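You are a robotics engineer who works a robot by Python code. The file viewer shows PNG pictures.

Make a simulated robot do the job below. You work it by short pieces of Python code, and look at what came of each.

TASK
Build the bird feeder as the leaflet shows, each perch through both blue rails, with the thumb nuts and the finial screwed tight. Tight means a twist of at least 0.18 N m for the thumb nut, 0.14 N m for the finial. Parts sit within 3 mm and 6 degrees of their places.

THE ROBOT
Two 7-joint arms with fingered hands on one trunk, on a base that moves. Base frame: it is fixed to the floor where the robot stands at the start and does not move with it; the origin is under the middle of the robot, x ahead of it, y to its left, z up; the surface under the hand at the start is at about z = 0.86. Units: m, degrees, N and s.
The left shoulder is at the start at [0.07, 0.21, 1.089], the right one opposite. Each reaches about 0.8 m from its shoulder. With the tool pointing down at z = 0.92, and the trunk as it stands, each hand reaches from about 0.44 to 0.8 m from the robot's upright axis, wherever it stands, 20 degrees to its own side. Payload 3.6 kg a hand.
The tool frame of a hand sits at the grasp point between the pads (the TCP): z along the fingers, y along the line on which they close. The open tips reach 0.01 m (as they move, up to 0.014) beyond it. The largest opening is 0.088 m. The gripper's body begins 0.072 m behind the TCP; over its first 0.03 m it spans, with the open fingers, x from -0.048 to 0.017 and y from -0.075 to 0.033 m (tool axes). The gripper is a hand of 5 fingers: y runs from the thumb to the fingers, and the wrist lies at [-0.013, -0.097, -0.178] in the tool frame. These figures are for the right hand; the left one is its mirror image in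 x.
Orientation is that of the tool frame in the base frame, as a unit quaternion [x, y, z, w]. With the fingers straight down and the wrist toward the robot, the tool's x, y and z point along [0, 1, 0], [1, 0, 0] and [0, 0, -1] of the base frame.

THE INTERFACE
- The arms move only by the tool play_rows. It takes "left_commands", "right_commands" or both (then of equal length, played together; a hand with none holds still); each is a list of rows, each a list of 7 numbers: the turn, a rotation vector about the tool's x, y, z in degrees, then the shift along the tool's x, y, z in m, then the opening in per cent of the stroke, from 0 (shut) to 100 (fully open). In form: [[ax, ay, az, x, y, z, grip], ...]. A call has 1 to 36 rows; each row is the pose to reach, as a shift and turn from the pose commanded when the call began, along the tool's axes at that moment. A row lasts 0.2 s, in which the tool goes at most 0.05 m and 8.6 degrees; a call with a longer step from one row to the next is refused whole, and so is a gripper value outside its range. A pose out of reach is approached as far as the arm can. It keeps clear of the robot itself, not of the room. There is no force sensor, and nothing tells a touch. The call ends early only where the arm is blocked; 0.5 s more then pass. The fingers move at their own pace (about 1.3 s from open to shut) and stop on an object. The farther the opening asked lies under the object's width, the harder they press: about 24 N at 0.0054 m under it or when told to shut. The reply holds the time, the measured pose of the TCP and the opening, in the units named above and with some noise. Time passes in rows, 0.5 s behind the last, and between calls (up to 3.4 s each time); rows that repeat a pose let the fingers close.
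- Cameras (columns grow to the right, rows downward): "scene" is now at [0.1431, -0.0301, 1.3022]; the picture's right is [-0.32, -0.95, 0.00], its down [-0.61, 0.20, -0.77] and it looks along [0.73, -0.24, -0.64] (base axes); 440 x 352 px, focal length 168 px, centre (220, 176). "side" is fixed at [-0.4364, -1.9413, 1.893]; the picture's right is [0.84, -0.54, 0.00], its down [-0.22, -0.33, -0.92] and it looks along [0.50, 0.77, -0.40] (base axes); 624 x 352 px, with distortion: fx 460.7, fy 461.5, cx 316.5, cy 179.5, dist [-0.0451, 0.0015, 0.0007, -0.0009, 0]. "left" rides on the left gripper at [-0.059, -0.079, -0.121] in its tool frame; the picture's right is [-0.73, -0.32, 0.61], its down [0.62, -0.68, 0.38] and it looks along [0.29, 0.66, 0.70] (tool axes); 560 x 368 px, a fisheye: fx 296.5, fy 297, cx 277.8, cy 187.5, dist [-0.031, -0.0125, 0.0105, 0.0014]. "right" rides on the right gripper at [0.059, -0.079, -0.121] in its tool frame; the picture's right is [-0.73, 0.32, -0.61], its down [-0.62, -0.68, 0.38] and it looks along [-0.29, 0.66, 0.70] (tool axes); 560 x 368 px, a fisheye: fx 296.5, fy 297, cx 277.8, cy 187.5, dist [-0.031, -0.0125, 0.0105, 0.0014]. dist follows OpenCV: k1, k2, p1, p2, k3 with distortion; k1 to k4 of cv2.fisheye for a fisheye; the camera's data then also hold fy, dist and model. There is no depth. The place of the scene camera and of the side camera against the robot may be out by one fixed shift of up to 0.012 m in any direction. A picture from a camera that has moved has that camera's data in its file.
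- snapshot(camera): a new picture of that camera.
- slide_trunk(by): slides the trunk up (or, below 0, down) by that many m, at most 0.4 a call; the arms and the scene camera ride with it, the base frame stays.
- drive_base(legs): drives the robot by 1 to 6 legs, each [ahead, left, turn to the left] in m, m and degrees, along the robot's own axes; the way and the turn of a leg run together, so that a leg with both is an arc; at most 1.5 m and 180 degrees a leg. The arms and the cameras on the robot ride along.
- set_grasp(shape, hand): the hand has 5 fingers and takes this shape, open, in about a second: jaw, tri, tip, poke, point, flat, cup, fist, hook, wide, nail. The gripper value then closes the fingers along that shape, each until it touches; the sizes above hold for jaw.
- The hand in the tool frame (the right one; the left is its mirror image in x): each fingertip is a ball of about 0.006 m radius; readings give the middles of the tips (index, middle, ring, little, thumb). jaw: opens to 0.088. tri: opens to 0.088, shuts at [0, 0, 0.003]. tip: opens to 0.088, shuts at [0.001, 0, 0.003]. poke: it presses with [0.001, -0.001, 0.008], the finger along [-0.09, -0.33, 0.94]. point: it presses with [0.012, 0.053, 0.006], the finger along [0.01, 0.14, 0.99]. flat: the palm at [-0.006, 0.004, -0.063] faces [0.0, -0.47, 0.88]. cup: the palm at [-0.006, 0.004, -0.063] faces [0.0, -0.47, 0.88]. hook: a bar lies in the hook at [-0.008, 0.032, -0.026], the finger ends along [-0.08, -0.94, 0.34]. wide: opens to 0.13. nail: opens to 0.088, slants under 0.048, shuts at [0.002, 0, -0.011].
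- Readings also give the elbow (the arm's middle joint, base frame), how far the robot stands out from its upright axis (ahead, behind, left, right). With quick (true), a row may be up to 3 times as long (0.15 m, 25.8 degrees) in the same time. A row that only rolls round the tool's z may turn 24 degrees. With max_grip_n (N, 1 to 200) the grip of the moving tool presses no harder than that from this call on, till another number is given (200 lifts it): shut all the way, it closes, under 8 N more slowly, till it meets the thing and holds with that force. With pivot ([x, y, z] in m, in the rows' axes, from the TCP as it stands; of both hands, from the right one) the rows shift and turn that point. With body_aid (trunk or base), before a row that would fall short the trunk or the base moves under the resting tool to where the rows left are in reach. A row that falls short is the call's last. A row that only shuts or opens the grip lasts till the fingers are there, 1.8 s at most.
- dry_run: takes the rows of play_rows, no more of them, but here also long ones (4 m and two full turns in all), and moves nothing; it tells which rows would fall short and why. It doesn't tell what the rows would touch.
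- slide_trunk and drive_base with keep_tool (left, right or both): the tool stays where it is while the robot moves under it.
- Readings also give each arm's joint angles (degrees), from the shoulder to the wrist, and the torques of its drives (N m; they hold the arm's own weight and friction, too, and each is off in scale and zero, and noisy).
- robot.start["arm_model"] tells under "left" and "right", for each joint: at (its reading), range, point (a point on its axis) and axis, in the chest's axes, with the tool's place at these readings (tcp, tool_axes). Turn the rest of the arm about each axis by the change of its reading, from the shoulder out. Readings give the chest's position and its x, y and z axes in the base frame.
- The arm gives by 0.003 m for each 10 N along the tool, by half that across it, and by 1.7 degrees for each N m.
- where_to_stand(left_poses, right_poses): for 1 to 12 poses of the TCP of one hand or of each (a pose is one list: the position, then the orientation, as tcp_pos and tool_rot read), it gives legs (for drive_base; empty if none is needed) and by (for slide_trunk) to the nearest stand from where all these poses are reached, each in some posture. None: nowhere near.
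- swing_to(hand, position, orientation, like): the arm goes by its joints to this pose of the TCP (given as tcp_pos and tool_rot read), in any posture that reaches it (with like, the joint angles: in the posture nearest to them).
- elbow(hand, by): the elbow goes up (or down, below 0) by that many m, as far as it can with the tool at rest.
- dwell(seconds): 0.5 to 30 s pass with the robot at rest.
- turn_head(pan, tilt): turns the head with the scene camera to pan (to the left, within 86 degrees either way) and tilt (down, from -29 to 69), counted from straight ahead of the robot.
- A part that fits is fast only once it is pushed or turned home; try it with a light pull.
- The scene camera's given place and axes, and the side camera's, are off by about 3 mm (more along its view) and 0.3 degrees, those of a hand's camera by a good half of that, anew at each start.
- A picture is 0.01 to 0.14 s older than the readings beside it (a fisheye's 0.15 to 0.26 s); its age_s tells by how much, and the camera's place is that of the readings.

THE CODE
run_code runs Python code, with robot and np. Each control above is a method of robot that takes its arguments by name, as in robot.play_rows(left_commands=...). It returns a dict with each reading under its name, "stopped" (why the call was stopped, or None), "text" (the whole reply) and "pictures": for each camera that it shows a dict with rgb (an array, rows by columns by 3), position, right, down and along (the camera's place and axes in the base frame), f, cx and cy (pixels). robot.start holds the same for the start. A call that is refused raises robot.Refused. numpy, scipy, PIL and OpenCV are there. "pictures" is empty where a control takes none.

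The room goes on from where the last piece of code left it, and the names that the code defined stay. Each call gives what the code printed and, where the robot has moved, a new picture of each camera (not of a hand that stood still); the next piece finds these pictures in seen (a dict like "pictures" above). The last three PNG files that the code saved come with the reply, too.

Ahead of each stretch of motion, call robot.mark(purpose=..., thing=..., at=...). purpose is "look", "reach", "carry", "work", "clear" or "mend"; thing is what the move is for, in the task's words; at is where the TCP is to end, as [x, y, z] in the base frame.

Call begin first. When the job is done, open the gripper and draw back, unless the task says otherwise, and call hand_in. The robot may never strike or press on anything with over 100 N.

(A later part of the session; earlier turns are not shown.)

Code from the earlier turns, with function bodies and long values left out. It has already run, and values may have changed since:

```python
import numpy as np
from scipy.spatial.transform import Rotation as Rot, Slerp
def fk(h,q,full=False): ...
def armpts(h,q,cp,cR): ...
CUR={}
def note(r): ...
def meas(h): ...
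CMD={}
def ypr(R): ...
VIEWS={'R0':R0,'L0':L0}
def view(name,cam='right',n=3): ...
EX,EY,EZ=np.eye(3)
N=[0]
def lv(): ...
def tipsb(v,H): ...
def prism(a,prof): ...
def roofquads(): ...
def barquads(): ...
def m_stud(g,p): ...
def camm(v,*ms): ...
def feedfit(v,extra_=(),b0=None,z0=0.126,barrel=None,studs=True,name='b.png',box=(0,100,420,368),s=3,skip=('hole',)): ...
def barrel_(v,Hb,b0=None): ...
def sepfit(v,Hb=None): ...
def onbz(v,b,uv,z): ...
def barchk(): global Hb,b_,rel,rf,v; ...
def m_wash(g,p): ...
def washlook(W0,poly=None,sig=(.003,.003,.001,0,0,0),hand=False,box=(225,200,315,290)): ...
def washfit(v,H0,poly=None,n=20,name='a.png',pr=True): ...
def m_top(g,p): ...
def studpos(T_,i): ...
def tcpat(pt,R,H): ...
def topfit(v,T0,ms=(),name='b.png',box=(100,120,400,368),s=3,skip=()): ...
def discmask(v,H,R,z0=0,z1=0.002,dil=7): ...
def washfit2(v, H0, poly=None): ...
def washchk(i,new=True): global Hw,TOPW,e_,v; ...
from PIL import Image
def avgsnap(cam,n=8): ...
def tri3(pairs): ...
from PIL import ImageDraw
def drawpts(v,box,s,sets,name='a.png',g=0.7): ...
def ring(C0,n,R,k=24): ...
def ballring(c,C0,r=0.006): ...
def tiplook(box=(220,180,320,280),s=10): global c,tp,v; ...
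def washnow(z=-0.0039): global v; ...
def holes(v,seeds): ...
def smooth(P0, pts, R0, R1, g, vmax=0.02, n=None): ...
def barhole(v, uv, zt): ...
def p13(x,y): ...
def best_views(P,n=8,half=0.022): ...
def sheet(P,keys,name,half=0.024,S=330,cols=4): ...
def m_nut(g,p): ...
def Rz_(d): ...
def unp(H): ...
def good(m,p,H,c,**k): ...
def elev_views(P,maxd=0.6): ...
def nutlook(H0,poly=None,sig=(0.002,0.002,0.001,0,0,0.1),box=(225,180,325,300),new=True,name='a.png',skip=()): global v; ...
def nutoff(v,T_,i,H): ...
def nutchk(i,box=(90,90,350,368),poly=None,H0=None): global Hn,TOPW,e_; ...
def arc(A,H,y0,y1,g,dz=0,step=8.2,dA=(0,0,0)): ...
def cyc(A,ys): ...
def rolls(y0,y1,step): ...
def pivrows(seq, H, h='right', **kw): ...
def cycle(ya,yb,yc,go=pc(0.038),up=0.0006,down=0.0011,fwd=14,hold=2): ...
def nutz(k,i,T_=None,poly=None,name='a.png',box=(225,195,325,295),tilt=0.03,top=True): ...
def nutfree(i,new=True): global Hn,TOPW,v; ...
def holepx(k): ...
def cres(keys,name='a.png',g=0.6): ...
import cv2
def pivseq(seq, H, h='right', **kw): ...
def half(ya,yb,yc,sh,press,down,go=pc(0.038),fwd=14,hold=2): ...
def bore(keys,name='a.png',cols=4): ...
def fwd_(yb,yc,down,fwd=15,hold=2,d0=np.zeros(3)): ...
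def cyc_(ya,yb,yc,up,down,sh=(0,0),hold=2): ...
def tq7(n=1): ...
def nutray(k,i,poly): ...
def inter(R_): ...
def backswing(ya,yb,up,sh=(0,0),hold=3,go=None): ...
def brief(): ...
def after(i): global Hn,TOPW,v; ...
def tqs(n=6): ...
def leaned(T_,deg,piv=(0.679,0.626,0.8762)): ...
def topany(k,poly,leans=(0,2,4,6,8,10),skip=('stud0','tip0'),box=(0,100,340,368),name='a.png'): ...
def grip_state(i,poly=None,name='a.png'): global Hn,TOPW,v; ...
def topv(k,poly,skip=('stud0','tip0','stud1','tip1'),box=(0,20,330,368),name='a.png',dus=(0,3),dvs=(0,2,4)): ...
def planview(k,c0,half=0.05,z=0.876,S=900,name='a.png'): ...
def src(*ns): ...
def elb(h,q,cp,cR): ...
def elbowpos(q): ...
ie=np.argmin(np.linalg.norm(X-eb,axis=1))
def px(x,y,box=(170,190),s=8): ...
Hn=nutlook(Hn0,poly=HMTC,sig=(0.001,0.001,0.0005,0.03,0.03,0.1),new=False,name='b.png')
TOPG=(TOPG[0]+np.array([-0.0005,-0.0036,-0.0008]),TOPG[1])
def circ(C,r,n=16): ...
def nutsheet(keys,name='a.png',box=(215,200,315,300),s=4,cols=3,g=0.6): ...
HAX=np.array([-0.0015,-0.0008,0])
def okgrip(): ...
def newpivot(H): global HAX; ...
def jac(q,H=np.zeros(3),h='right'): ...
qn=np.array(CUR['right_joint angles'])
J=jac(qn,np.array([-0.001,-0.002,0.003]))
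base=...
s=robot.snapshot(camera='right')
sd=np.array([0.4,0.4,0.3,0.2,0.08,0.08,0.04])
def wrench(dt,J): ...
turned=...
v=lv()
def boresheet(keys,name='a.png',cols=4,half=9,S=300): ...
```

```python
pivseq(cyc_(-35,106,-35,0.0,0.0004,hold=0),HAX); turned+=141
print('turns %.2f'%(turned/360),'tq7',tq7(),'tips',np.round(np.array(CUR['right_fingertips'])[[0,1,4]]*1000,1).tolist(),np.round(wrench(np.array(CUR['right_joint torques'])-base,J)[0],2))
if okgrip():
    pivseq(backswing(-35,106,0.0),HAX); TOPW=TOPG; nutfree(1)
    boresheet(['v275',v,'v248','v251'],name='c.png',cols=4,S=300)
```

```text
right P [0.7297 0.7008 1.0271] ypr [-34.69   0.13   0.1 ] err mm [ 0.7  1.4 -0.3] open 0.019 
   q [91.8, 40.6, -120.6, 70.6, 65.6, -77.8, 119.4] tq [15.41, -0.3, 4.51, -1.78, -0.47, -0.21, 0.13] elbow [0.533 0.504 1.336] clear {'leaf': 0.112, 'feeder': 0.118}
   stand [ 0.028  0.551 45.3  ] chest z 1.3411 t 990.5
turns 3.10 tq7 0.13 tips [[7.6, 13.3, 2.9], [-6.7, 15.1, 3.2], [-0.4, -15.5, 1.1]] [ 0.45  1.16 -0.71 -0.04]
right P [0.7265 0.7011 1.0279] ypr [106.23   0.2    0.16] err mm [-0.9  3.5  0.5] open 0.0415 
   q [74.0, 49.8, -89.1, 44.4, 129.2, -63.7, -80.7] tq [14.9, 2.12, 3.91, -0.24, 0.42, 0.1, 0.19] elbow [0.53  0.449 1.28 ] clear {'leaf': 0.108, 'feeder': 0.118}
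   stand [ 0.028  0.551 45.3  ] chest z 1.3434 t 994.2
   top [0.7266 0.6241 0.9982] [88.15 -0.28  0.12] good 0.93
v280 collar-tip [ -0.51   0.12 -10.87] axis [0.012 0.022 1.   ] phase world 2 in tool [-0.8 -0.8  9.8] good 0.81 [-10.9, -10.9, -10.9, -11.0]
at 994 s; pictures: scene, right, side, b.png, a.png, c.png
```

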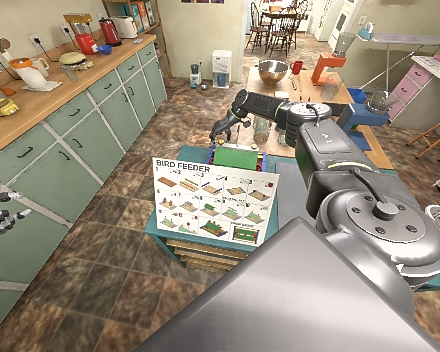

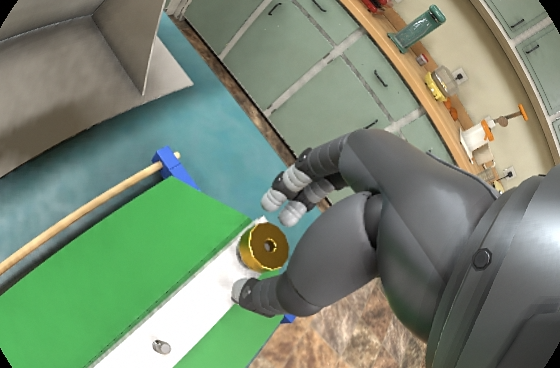

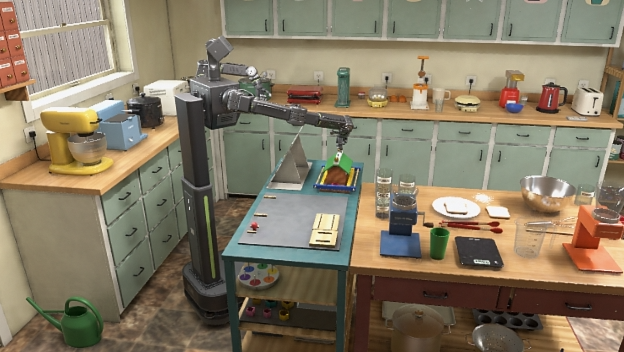

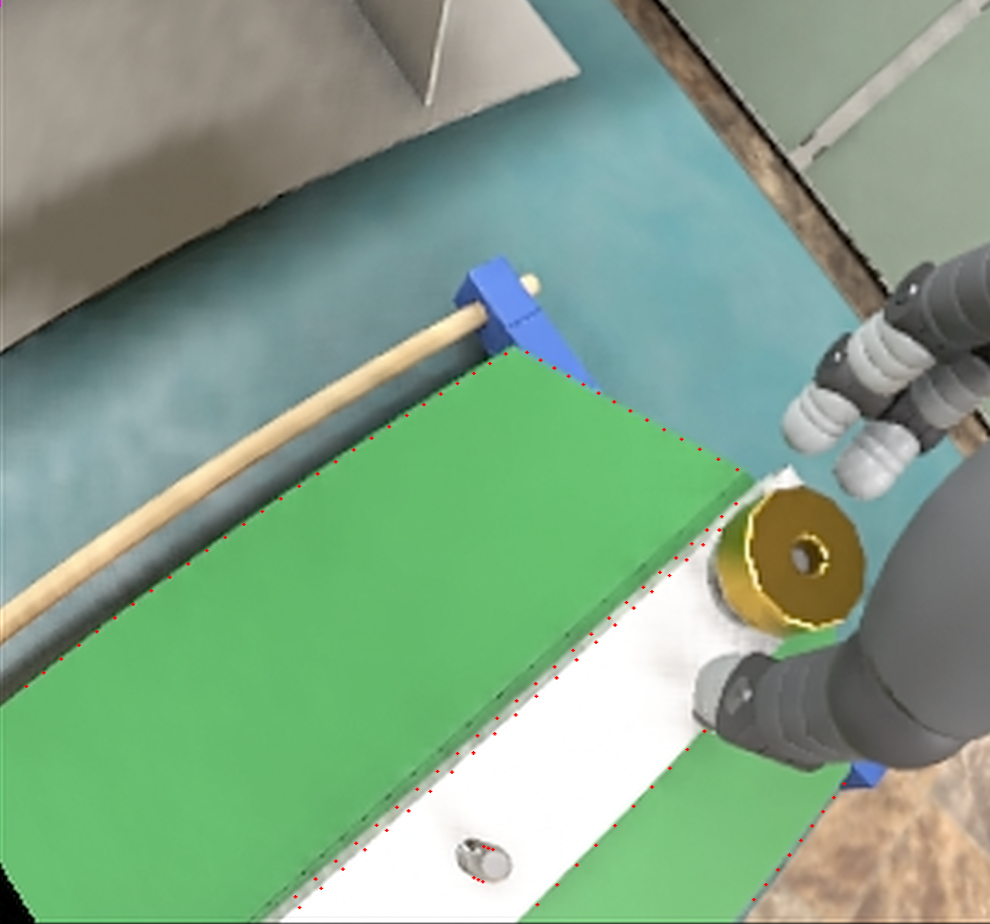

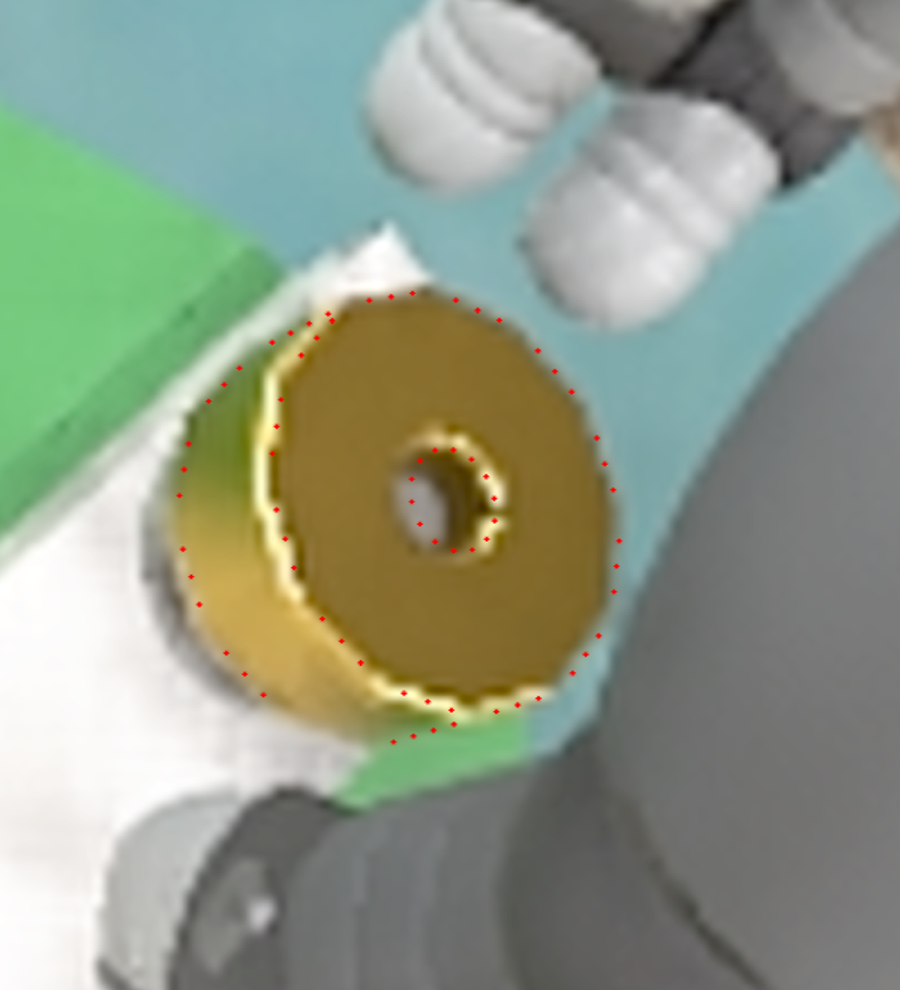

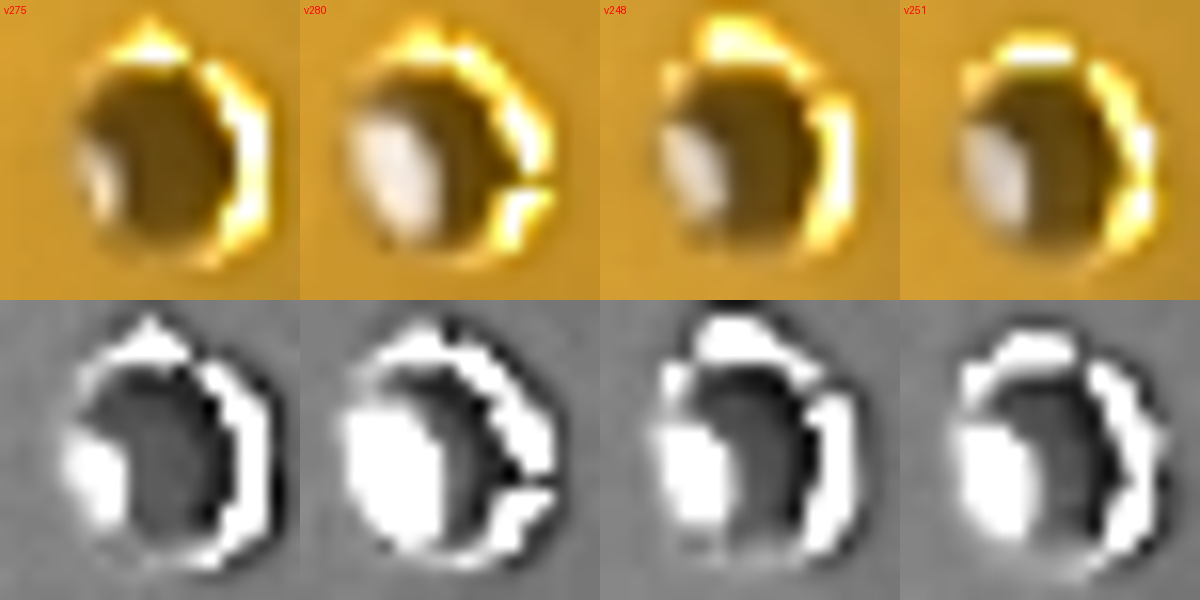

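```python
LOG=[]
def quietpiv(seq,**kw):
    import io,contextlib
    f=io.StringIO()
    with contextlib.redirect_stdout(f): r=pivseq(seq,HAX,**kw)
    if 'STOP' in f.getvalue(): print(f.getvalue())
    return r
def logit(tag=''):
    tp=np.array(CUR['right_fingertips'])[[0,1,4]]*1000; y=ypr(CMD['right'][1])[0]
    LOG.append(dict(tag=tag,yaw=y,turned=turned,tq=np.array(CUR['right_joint torques']),q=np.array(CUR['right_joint angles']),tp=tp,op=CUR['right_opening'],myaw=ypr(meas('right')[1])[0]))
    print(tag,'yaw %.0f (%.1f) turns %.2f open %.1f'%(y,LOG[-1]['myaw'],turned/360,CUR['right_opening']*1000),'tq5-7',CUR['right_joint torques'][4:],'x',np.round(tp[:,0],1),'y',np.round(tp[:,1],1),'z',np.round(tp[:,2],1))
    return tp
def resist(tp): return (not okgrip()) or tq7()>0.205 or (tp[0,0]+tp[1,0])/2-tp[2,0]>2.6
def segs(yend,step=23.5):
    global turned
    while True:
        y=ypr(CMD['right'][1])[0]
        if y<=yend+0.5: return False
        y2=max(yend,y-step); dz=-EZ*0.001*(y-y2)/360
        quietpiv([((y+y2)/2,0,dz/2),(y2,0,dz)]); turned+=y-y2
        if resist(logit()): print('RESIST'); return True
quietpiv([(106,0,-EZ*0.0005)]*2,max_grip_n=10); logit('closed')
res=segs(-35); grip_state(1)
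```

```text
closed yaw 106 (106.1) turns 3.10 open 17.5 tq5-7 [0.78, 0.01, 0.2] x [ 7.  -7.   0.2] y [ 14.   12.5 -18.3] z [3.2 3.7 3.7]
 yaw 82 (82.5) turns 3.17 open 17.0 tq5-7 [0.39, 0.4, 0.11] x [ 7.  -8.2  0.2] y [ 14.   13.  -18.3] z [3.2 4.7 3.7]
 yaw 59 (59.0) turns 3.23 open 17.5 tq5-7 [0.2, 0.77, 0.21] x [ 8.4 -7.2  0.2] y [ 12.5  13.6 -18.3] z [2.2 4.6 3.7]
RESIST
   top [0.7237 0.6243 1.002 ] [87.24 -0.22  0.51] good 0.91
v281 collar-tip [ -0.11  -1.09 -11.28] axis [-0.021 -0.025  0.999] phase world 23 in tool [-0.  -1.   7.7] good 0.86 [-11.3, -11.4, -11.3, -11.4]
   tips [[8.4, 12.5, 2.2], [-7.2, 13.6, 4.6], [0.2, -18.3, 3.7]] tq7 0.21
at 999 s; pictures: scene, right, side, b.png, a.png
```

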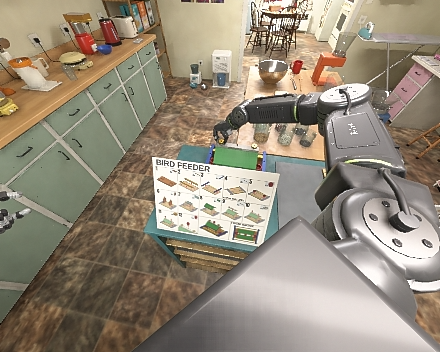

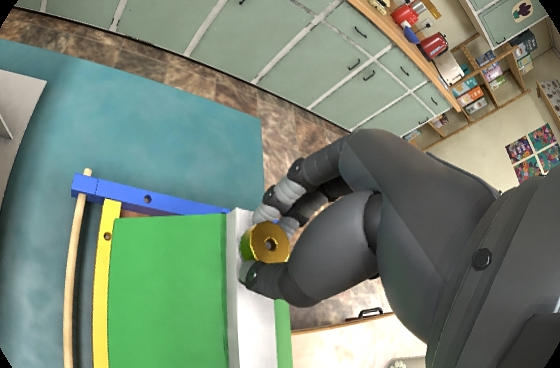

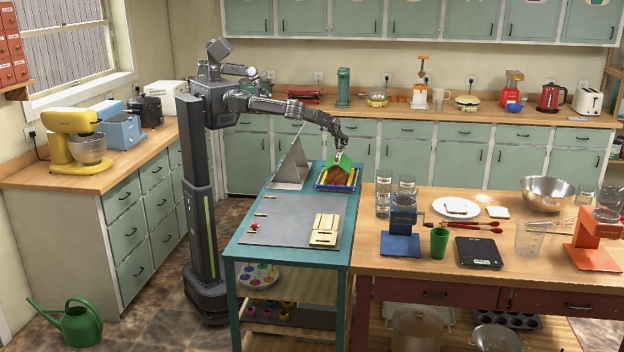

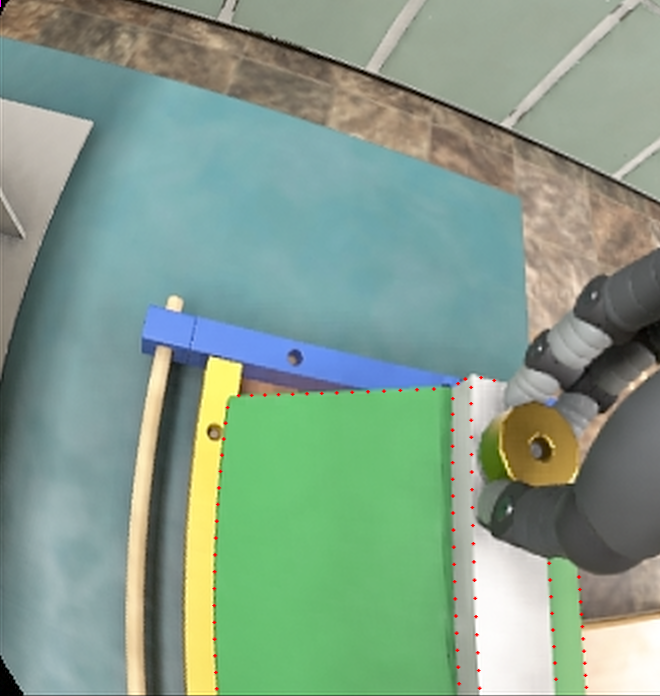

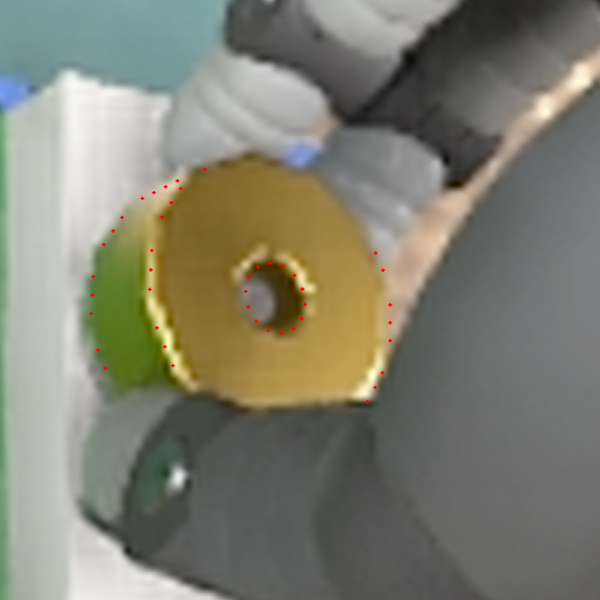

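```python
FREE=[([100,80.4,-119.5,106,48.7,-52.8,71.4],[9.38,-1.58,5.65,-0.2,-0.27,0.13,0.13]),
([46.8,80.6,-59.1,106.2,47,-60.1,63.5],[8.01,6.9,6.23,0.84,-0.41,0.21,0.14]),
([39.8,101.4,-142.8,124.1,-62.8,-57.3,153.2],[-2.34,7.74,-0.49,1.76,-0.1,-0.39,0.07]),
([36.2,90.3,-144.3,118,-59.9,-65.3,158],[-1.36,9.05,-1.38,1.69,-0.11,-0.3,0.09]),([36.2,90.3,-144.3,118,-59.9,-65.3,158],[-1.44,8.12,-1.49,1.74,-0.23,-0.41,0.17]),
([45,87,-57.3,100.6,62.4,-47.4,39.8],[8.03,7.43,6.42,-0.19,-0.24,0.4,0.15]),([45,87,-57.3,100.6,62.4,-47.4,39.8],[8.08,7.67,6.36,0.16,-0.16,0.36,0.11]),
([56.7,52.9,-51,58.1,98.7,-67.1,-58.2],[13.78,4.57,4.61,1.87,0.41,0.19,0.14]),([56,52.2,-51,57.1,98.6,-66.3,-59],[13.4,5.22,4.68,2.01,0.4,0.23,0.16]),([55.2,51.3,-50.9,56.1,98.5,-65.5,-59.9],[13.25,4.79,4.55,1.75,0.48,0.2,0.13]),
([74.3,50.5,-89.4,45.8,129.2,-63.3,-79.8],[14.91,1.73,3.6,-0.58,0.4,0.1,0.17]),([74,49.8,-89.1,44.4,129.2,-63.7,-80.7],[14.9,2.12,3.91,-0.24,0.42,0.1,0.19]),
([96.1,56.1,-123.4,85,54.7,-45.4,77.1],[13.63,-1.57,5.03,-1.35,-0.34,0.09,0.06]),
([92.2,40.7,-121.5,70.9,66,-77.1,119.8],[15.11,-1.3,5.0,-1.71,-0.3,-0.18,0.14]),([92,40.9,-120.4,70.9,65.8,-77.7,119.2],[14.11,-1.18,4.52,-1.61,-0.05,-0.28,0.09]),([91.4,40.7,-120,70.6,65,-77.8,119.2],[14.65,-0.74,4.41,-1.24,-0.12,-0.11,0.14])]
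def gfeat(q):
    q=np.array(q,float); cp0,cR0=np.zeros(3),np.eye(3)
    def pts(q):
        p,R=fk('right',q); X=armpts('right',q,cp0,cR0)[0]
        return np.array([(p+R@[-0.013,-0.097,-0.178])[2],X[ie][2],R[2,0],R[2,1]])
    a=pts(q); Fm=np.zeros((7,4))
    for i in range(7):
        dq=np.zeros(7); dq[i]=0.01; Fm[i]=(pts(q+dq)-a)/np.radians(0.01)
    return np.c_[Fm,np.eye(7)]
def gfit():
    global GX,GSD
    GSD=np.array([0.4,0.4,0.3,0.2,0.08,0.06,0.04])
    A=np.vstack([gfeat(q)/GSD[:,None] for q,t in FREE]); b=np.concatenate([np.array(t)/GSD for q,t in FREE])
    GX=np.linalg.lstsq(np.vstack([A,np.c_[np.zeros((7,4)),np.diag(1/GSD)*0.7]]),np.r_[b,np.zeros(7)],rcond=None)[0]
    r=np.array([np.array(t)-gfeat(q)@GX for q,t in FREE]); print(GX.round(3),'\nres sd',r.std(0).round(3)); return r
r=gfit()
def wr(q=None,tq=None):
    q=np.array(CUR['right_joint angles'] if q is None else q); tq=np.array(CUR['right_joint torques'] if tq is None else tq)
    Jq=jac(q,np.array([-0.001,-0.001,0.003])); A=Jq.T[:,[0,1,2,5]]/GSD[:,None]; C=np.linalg.inv(A.T@A)
    return C@A.T@((tq-gfeat(q)@GX)/GSD),np.sqrt(np.diag(C))
for l in LOG: print(l['yaw'],np.round(wr(l['q'],l['tq']),2))
```

```text
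[17.822 23.283  0.012  0.423  0.481 -0.534 -0.39  -0.167  0.053  0.015  0.124] 
res sd [0.53  0.399 0.382 0.193 0.104 0.044 0.036]
106.0 [[ 0.84  1.03 -1.15  0.04]
 [ 0.28  0.39  0.62  0.05]]
82.5 [[-0.15 -0.66 -2.64 -0.02]
 [ 0.29  0.47  0.7   0.05]]
59.00000000000001 [[ 1.16  1.07 -1.22  0.03]
 [ 0.34  0.63  0.87  0.05]]
at 999 s; pictures: none, as the robot has not moved
```

```python
def logit(tag=''):
    tp=np.array(CUR['right_fingertips'])[[0,1,4]]*1000; y=ypr(CMD['right'][1])[0]; w=wr()[0]
    LOG.append(dict(tag=tag,yaw=y,turned=turned,tq=np.array(CUR['right_joint torques']),q=np.array(CUR['right_joint angles']),tp=tp,op=CUR['right_opening'],myaw=ypr(meas('right')[1])[0],w=w))
    print(tag,'yaw %.0f (%.1f) turns %.2f open %.1f'%(y,LOG[-1]['myaw'],turned/360,CUR['right_opening']*1000),'tq7',tq7(),'F',np.round(w[:3],1),'tw %.2f'%w[3],'x',np.round(tp[:,0],1),'y',np.round(tp[:,1],1))
    return tp
def resist(tp): return (not okgrip()) or LOG[-1]['w'][3]>0.10 or (tp[0,0]+tp[1,0])/2-tp[2,0]>2.6
def segs(yend,step=23.5,gain=0.0004):
    global turned
    while True:
        y=ypr(CMD['right'][1])[0]
        if y<=yend+0.5: return False
        w=wr()[0]; f=np.array([w[0],w[1],0]); f=f*(np.abs(f)>0.7)
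        y2=max(yend,y-step); dz=-EZ*0.001*(y-y2)/360-CMD['right'][1]@np.clip(f*gain,-0.0007,0.0007)
        quietpiv([((y+y2)/2,0,dz/2),(y2,0,dz)]); turned+=y-y2
        if resist(logit()): print('RESIST'); return True
res=segs(-35); grip_state(1)
```

```text
yaw 36 (35.9) turns 3.30 open 17.9 tq7 0.23 F [0.6 1.5 0.2] tw 0.09 x [ 7.1 -8.7  0.7] y [ 13.4  13.4 -15.9]
 yaw 12 (12.1) turns 3.36 open 17.1 tq7 0.17 F [ 1.2 -0.8  0.8] tw 0.01 x [ 7.6 -6.9  0. ] y [ 12.8  13.7 -17. ]
 yaw -11 (-11.3) turns 3.43 open 16.8 tq7 0.17 F [ 0.5 -1.1  0. ] tw 0.06 x [ 7.6 -6.9  0.8] y [ 12.8  13.9 -17.4]
 yaw -35 (-34.9) turns 3.49 open 17.8 tq7 0.13 F [-0.3 -0.1 -2. ] tw 0.00 x [ 6.7 -7.7  0.5] y [ 13.1  14.5 -17.3]
   top [0.727  0.6277 1.0004] [87.26 -0.23  0.45] good 0.91
v282 collar-tip [-1.54 -0.89 -9.39] axis [-0.011 -0.02   1.   ] phase world 25 in tool [ 0.6 -1.7  5.9] good 0.77 [-9.4, -9.3, -8.9, -9.0]
   tips [[6.7, 13.1, 2.4], [-7.7, 14.5, 3.2], [0.5, -17.3, 2.2]] tq7 0.13
at 1003 s; pictures: scene, right, side, b.png, a.png
```

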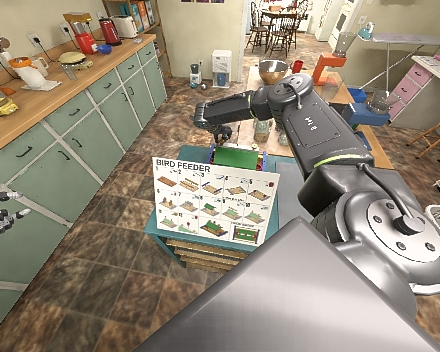

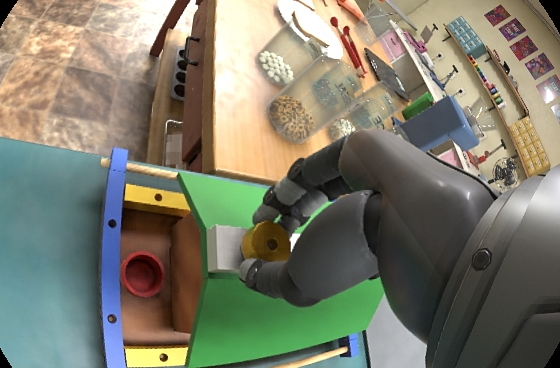

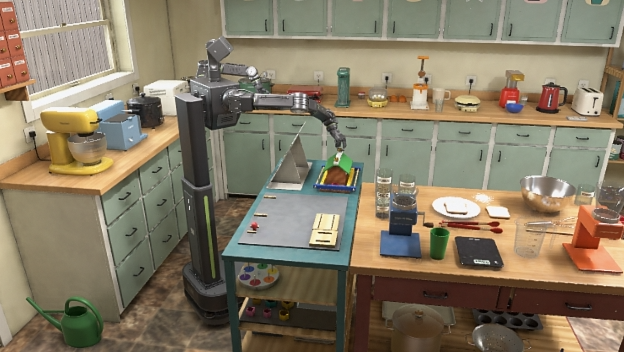

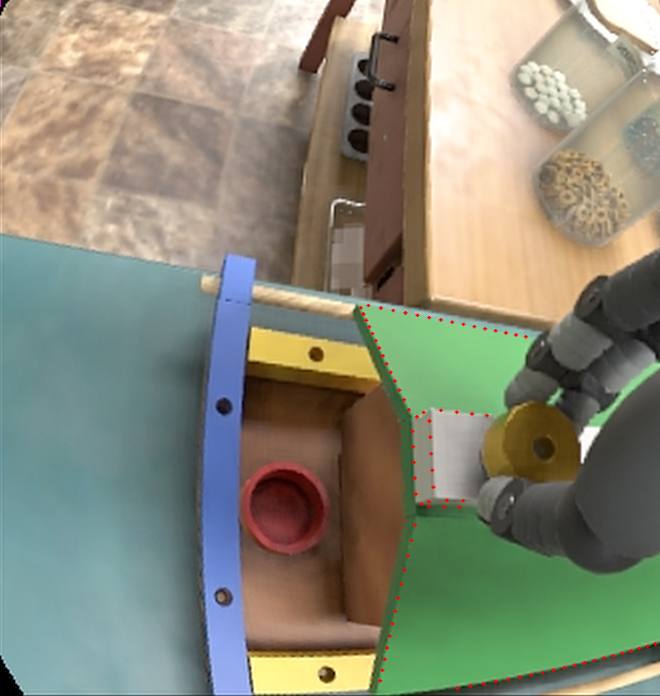

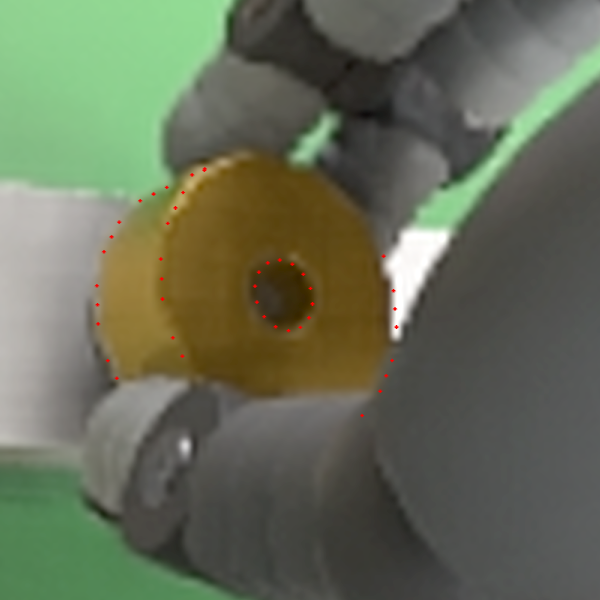

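```python
pivseq(backswing(-35,106,0.0002,hold=2),HAX); FREE.append((CUR['right_joint angles'],CUR['right_joint torques'])); TOPW=TOPG; nutfree(1)
if np.abs(Hn[0][:2]-[-0.001,-0.001]).max()<0.0022:
    quietpiv([(106,0,EZ*0)]*2,max_grip_n=10); logit('closed')
    res=segs(-35); grip_state(1)
```

```text
right P [0.7294 0.6983 1.0259] ypr [106.01  -0.03   0.11] err mm [ 1.4  2.2 -0.9] open 0.042 
   q [75.4, 49.9, -91.7, 44.3, 130.9, -63.6, -81.0] tq [14.05, 1.47, 3.86, -0.22, 0.47, 0.05, 0.08] elbow [0.531 0.451 1.284] clear {'leaf': 0.108, 'feeder': 0.116}
   stand [ 0.028  0.551 45.3  ] chest z 1.3386 t 1007.7
   top [0.7274 0.6236 0.999 ] [88.07 -0.28  0.14] good 0.90
v283 collar-tip [ -0.8    0.26 -11.6 ] axis [-0.001  0.006  1.   ] phase world 21 in tool [-0.9  1.1  9.3] good 0.81 [-11.6, -11.9, -11.7, -12.0]
closed yaw 106 (106.0) turns 3.49 open 19.0 tq7 0.11 F [-0.2 -0.1 -0.4] tw -0.01 x [ 6.8 -7.1  1.1] y [ 14.9  14.6 -16.1]
 yaw 82 (82.4) turns 3.56 open 18.1 tq7 0.09 F [-0.7  0.2 -0.4] tw -0.01 x [ 7.1 -7.1 -0.6] y [ 13.7  14.6 -15.6]
 yaw 59 (59.3) turns 3.62 open 18.5 tq7 0.14 F [-0.8  0.4 -0.2] tw 0.06 x [ 7.4 -7.7 -0.6] y [ 14.   14.7 -15.6]
 yaw 36 (35.8) turns 3.69 open 19.0 tq7 0.14 F [-0.2  0.5 -0.2] tw -0.01 x [ 7.4 -6.8 -0.6] y [ 14.   14.6 -15.6]
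 yaw 12 (12.1) turns 3.76 open 18.7 tq7 0.16 F [-0.2  0.9 -0.3] tw 0.02 x [ 7.1 -6.8 -0.6] y [ 14.7  14.6 -15.6]
 yaw -11 (-11.1) turns 3.82 open 18.9 tq7 0.21 F [-0.2  0.1 -0.8] tw 0.09 x [ 7.1 -8.1 -0.6] y [ 14.7  15.5 -15.6]
 yaw -35 (-35.1) turns 3.89 open 18.7 tq7 0.1 F [-0.9  0.8  0.5] tw -0.00 x [ 7.1 -8.1  1.1] y [ 14.7  15.5 -16.3]
   top [0.7257 0.6279 1.0012] [87.31 -0.15  0.33] good 0.89
v284 collar-tip [-1.51 -0.67 -8.38] axis [-0.037 -0.021  0.999] phase world 2 in tool [ 1.4 -1.   4.9] good 0.78 [-8.4, -8.2, -8.1, -8.1]
   tips [[7.1, 14.7, 2.3], [-8.1, 15.5, 2.9], [1.1, -16.3, 2.1]] tq7 0.1
at 1016 s; pictures: scene, side, b.png, a.png
```

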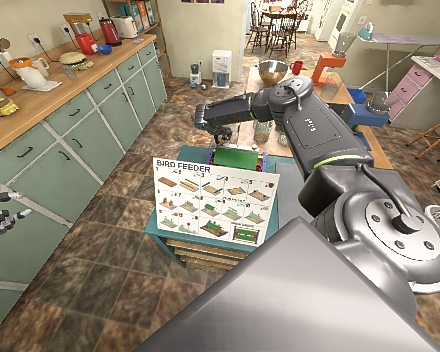

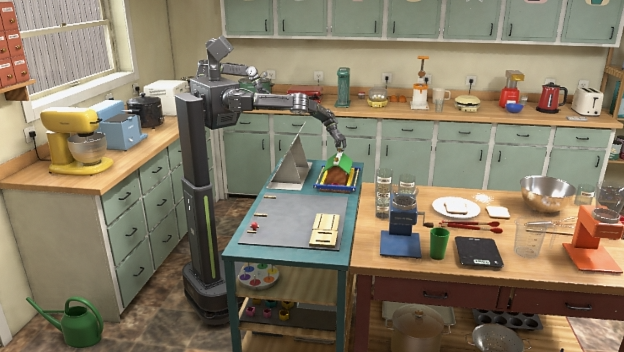

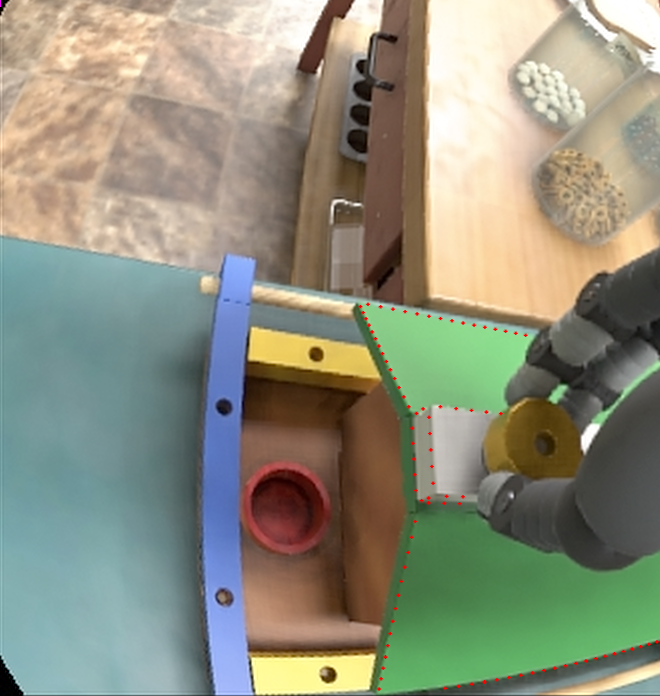

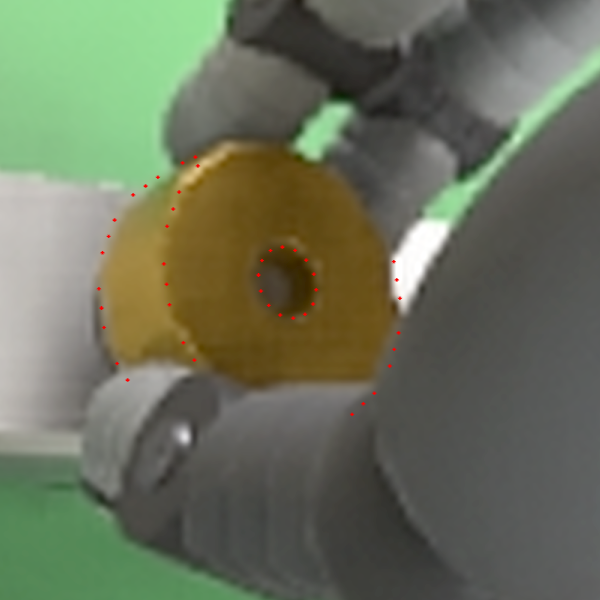

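```python
pivseq(backswing(-35,106,0.0004,hold=2),HAX); FREE.append((CUR['right_joint angles'],CUR['right_joint torques'])); TOPW=TOPG; nutfree(1); vfree=v
if np.abs(Hn[0][:2]-[-0.001,-0.0005]).max()<0.0025:
    quietpiv([(106,0,EZ*0)]*2,max_grip_n=10); logit('closed')
    res=segs(-35); grip_state(1)
boresheet(['v275','v280','v283',vfree],name='c.png',cols=4,S=300)
```

```text
right P [0.7269 0.6968 1.026 ] ypr [106.01   0.22   0.05] err mm [-0.4  0.6 -0.8] open 0.0411 
   q [74.2, 50.5, -89.5, 45.3, 129.4, -63.6, -80.5] tq [14.87, 1.71, 3.72, -0.61, 0.37, 0.1, 0.17] elbow [0.528 0.448 1.279] clear {'leaf': 0.108, 'feeder': 0.117}
   stand [ 0.028  0.551 45.3  ] chest z 1.3406 t 1019.5
   top [0.727  0.6236 1.0004] [88.31 -0.36  0.08] good 0.94
v285 collar-tip [ -0.65   0.2  -12.47] axis [0.008 0.017 1.   ] phase world 3 in tool [-1.5  1.1  9.7] good 0.84 [-12.5, -12.4, -12.5, -12.6]
closed yaw 106 (106.0) turns 3.89 open 16.0 tq7 0.08 F [-0.5 -0.2  0.5] tw -0.03 x [ 6.8 -7.6 -0.4] y [ 13.4  14.9 -16.7]
 yaw 82 (82.5) turns 3.95 open 16.9 tq7 0.11 F [-0.5 -1.8 -0.3] tw 0.02 x [ 7.3 -8.1 -0.9] y [ 12.3  15.3 -16.9]
 yaw 59 (59.1) turns 4.02 open 16.9 tq7 0.14 F [-0.2 -0.7 -1.1] tw 0.01 x [ 7.3 -8.2 -0.2] y [ 12.3  14.2 -17.3]
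 yaw 36 (35.7) turns 4.08 open 16.2 tq7 0.17 F [-0.6  0.6  0.3] tw 0.08 x [ 7.3 -7.5 -0.2] y [ 12.3  15.4 -17.3]
 yaw 12 (12.2) turns 4.15 open 16.3 tq7 0.14 F [ 0.  -0.2 -1. ] tw -0.01 x [ 7.3 -7.5  0.1] y [ 12.3  15.4 -16. ]
 yaw -11 (-11.4) turns 4.21 open 15.9 tq7 0.1 F [-0.8 -1.3  2.3] tw 0.04 x [ 7.3 -6.7  0.1] y [ 12.3  14.8 -16. ]
 yaw -35 (-34.8) turns 4.28 open 16.0 tq7 0.17 F [-0.7 -0.2  0.8] tw 0.08 x [ 7.3 -6.7  0.8] y [ 12.3  14.8 -16.3]
   top [0.7252 0.6275 0.9993] [87.14 -0.38  0.5 ] good 0.89
v286 collar-tip [-1.45 -0.29 -8.61] axis [-0.038 -0.037  0.999] phase world 15 in tool [ 0.2 -1.5  5.3] good 0.75 [-8.6, -8.6, -8.6, -8.6]
   tips [[7.3, 12.3, 2.9], [-6.7, 14.8, 4.4], [0.8, -16.3, 2.6]] tq7 0.17
at 1027 s; pictures: scene, side, b.png, a.png, c.png
```

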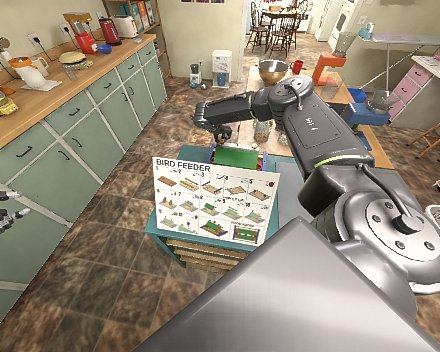

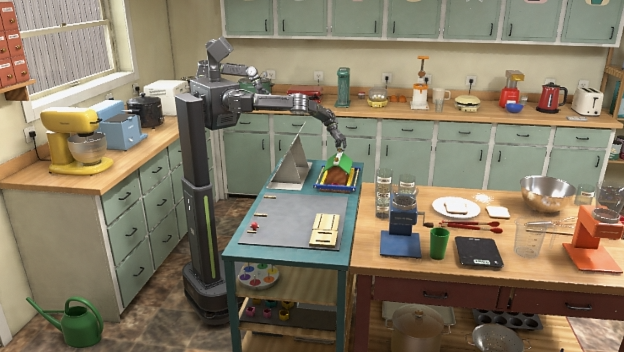

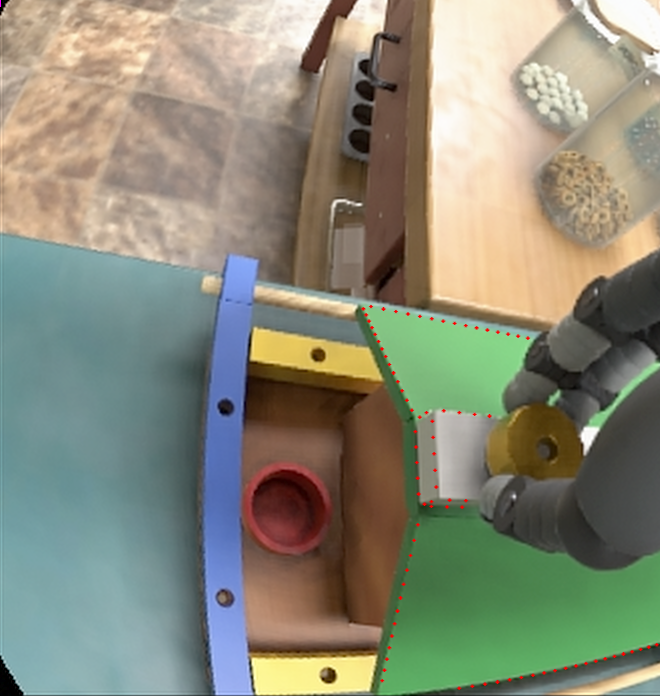

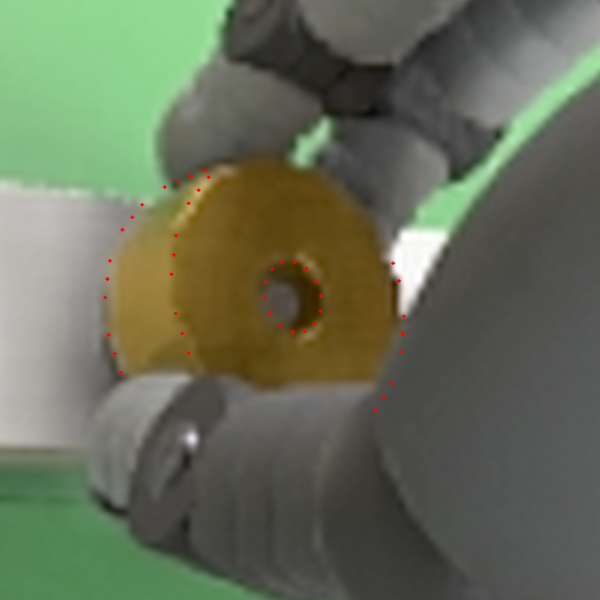

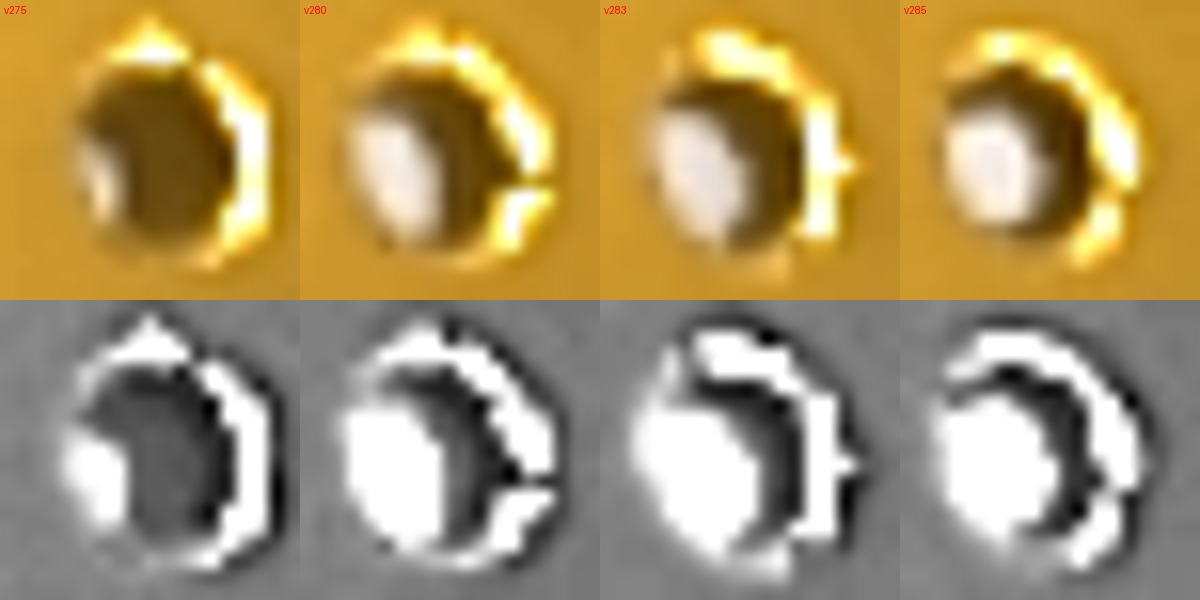

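```python
pivseq(backswing(-35,106,0.0,hold=2),HAX); FREE.append((CUR['right_joint angles'],CUR['right_joint torques'])); TOPW=TOPG; nutfree(1); vfree=v
if np.abs(Hn[0][:2]-[-0.001,-0.0005]).max()<0.0025:
    quietpiv([(106,0,EZ*0)]*2,max_grip_n=10); logit('closed')
    res=segs(-35,step=16); grip_state(1)
boresheet(['v280','v283','v285',vfree],name='c.png',cols=4,S=300)
```

```text
right P [0.7265 0.6994 1.0257] ypr [106.23   0.06   0.25] err mm [-1.5  2.3 -0.7] open 0.0421 
   q [74.0, 49.9, -89.3, 44.4, 129.3, -63.8, -80.8] tq [14.52, 1.77, 4.06, -0.59, 0.37, 0.0, 0.11] elbow [0.53  0.452 1.281] clear {'leaf': 0.106, 'feeder': 0.115}
   stand [ 0.028  0.551 45.3  ] chest z 1.3412 t 1030.9
   top [0.7272 0.6236 0.9994] [88.12 -0.3   0.09] good 0.93
v287 collar-tip [ -0.67   0.4  -12.95] axis [0.005 0.014 1.   ] phase world 16 in tool [-1.8 -0.   9.6] good 0.87 [-13.0, -12.9, -12.9, -12.8]
closed yaw 106 (106.0) turns 4.28 open 17.4 tq7 0.1 F [-0.3  0.5  0.5] tw -0.03 x [ 6.8 -6.3  0.9] y [ 14.   14.8 -16.4]
 yaw 90 (90.1) turns 4.32 open 18.4 tq7 0.07 F [-1.6  1.3 -0.5] tw -0.02 x [ 5.9 -7.5 -1.7] y [ 12.4  14.4 -17.3]
 yaw 74 (74.1) turns 4.37 open 17.2 tq7 0.1 F [-1.  -1.1 -0.4] tw 0.04 x [ 5.9 -6.7 -0.7] y [ 12.4  15.4 -16.7]
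 yaw 58 (58.2) turns 4.41 open 17.4 tq7 0.14 F [-0.5  0.   0.7] tw 0.06 x [ 5.9 -7.9  0.2] y [ 12.4  14.8 -16.8]
 yaw 42 (42.3) turns 4.46 open 17.8 tq7 0.18 F [-2.   0.3  1.3] tw 0.14 x [ 5.9 -7.8 -0.4] y [ 12.4  15.1 -17.1]
RESIST
   top [0.7252 0.6251 1.0014] [87.   -0.28  0.31] good 0.90
v288 collar-tip [  0.14  -1.17 -12.55] axis [-0.017 -0.005  1.   ] phase world 27 in tool [-1.5 -0.2  7.4] good 0.76 [-12.6, -12.7, -12.6, -12.6]
   tips [[5.9, 12.4, 3.3], [-7.8, 15.1, 3.9], [-0.4, -17.1, 1.9]] tq7 0.18
at 1037 s; pictures: scene, right, side, b.png, a.png, c.png
```

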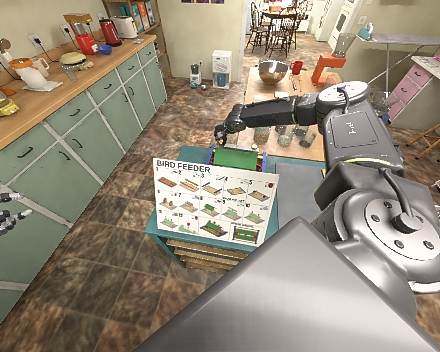

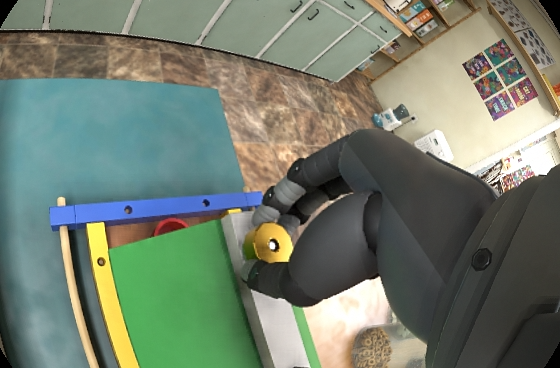

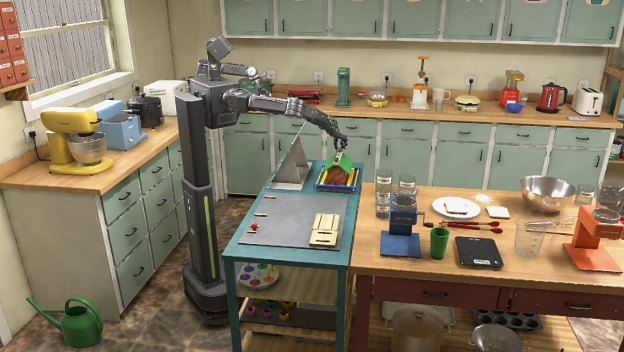

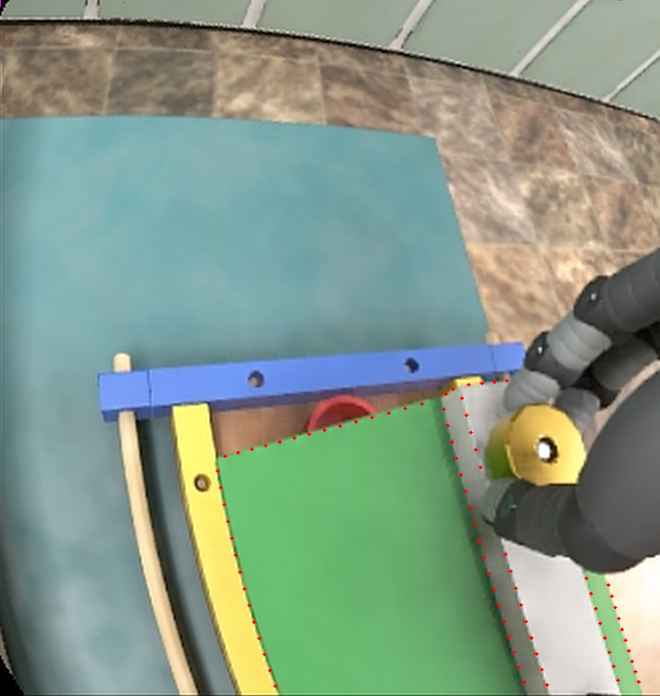

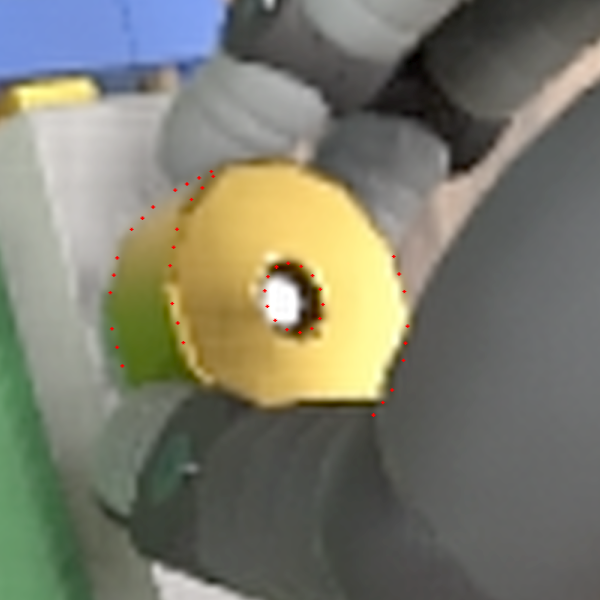

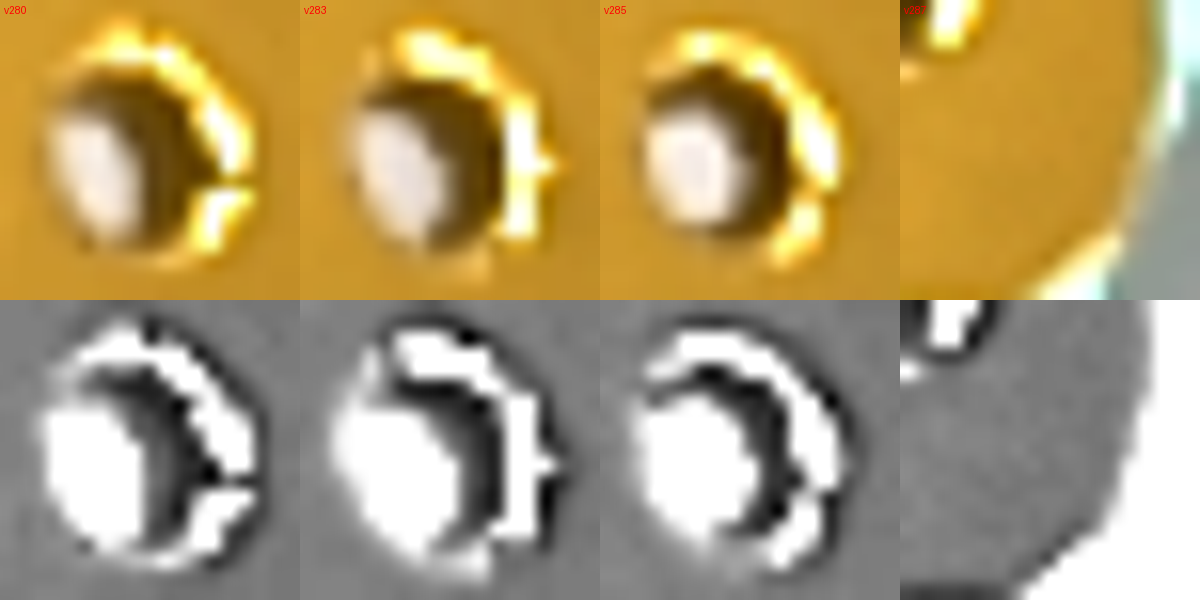

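```python
def feel(n=4,first=True):
    Wl=[wr()[0]] if first else []; Tp=[np.array(CUR['right_fingertips'])[[0,1,4]]*1000] if first else []; t7=[tq7()] if first else []
    for i in range(n):
        r=note(robot.dwell(seconds=0.5)); Wl.append(wr()[0]); Tp.append(np.array(CUR['right_fingertips'])[[0,1,4]]*1000); t7.append(tq7())
    Wl=np.array(Wl); Tp=np.mean(Tp,axis=0)
    print('  feel: F',Wl[:,:3].mean(0).round(1),'twist %.3f'%Wl[:,3].mean(),Wl[:,3].round(2),'tq7 %.3f'%np.mean(t7),'open %.1f'%(CUR['right_opening']*1000),'x',Tp[:,0].round(1),'y',Tp[:,1].round(1))
    return Wl.mean(0)
w_=feel(3)
```

```text
feel: F [-1.4 -0.6  0.2] twist 0.063 [0.14 0.   0.02 0.08] tq7 0.135 open 18.3 x [ 8.  -7.2 -0.2] y [ 12.6  15.  -16.4]
at 1038 s; pictures: scene, side
```

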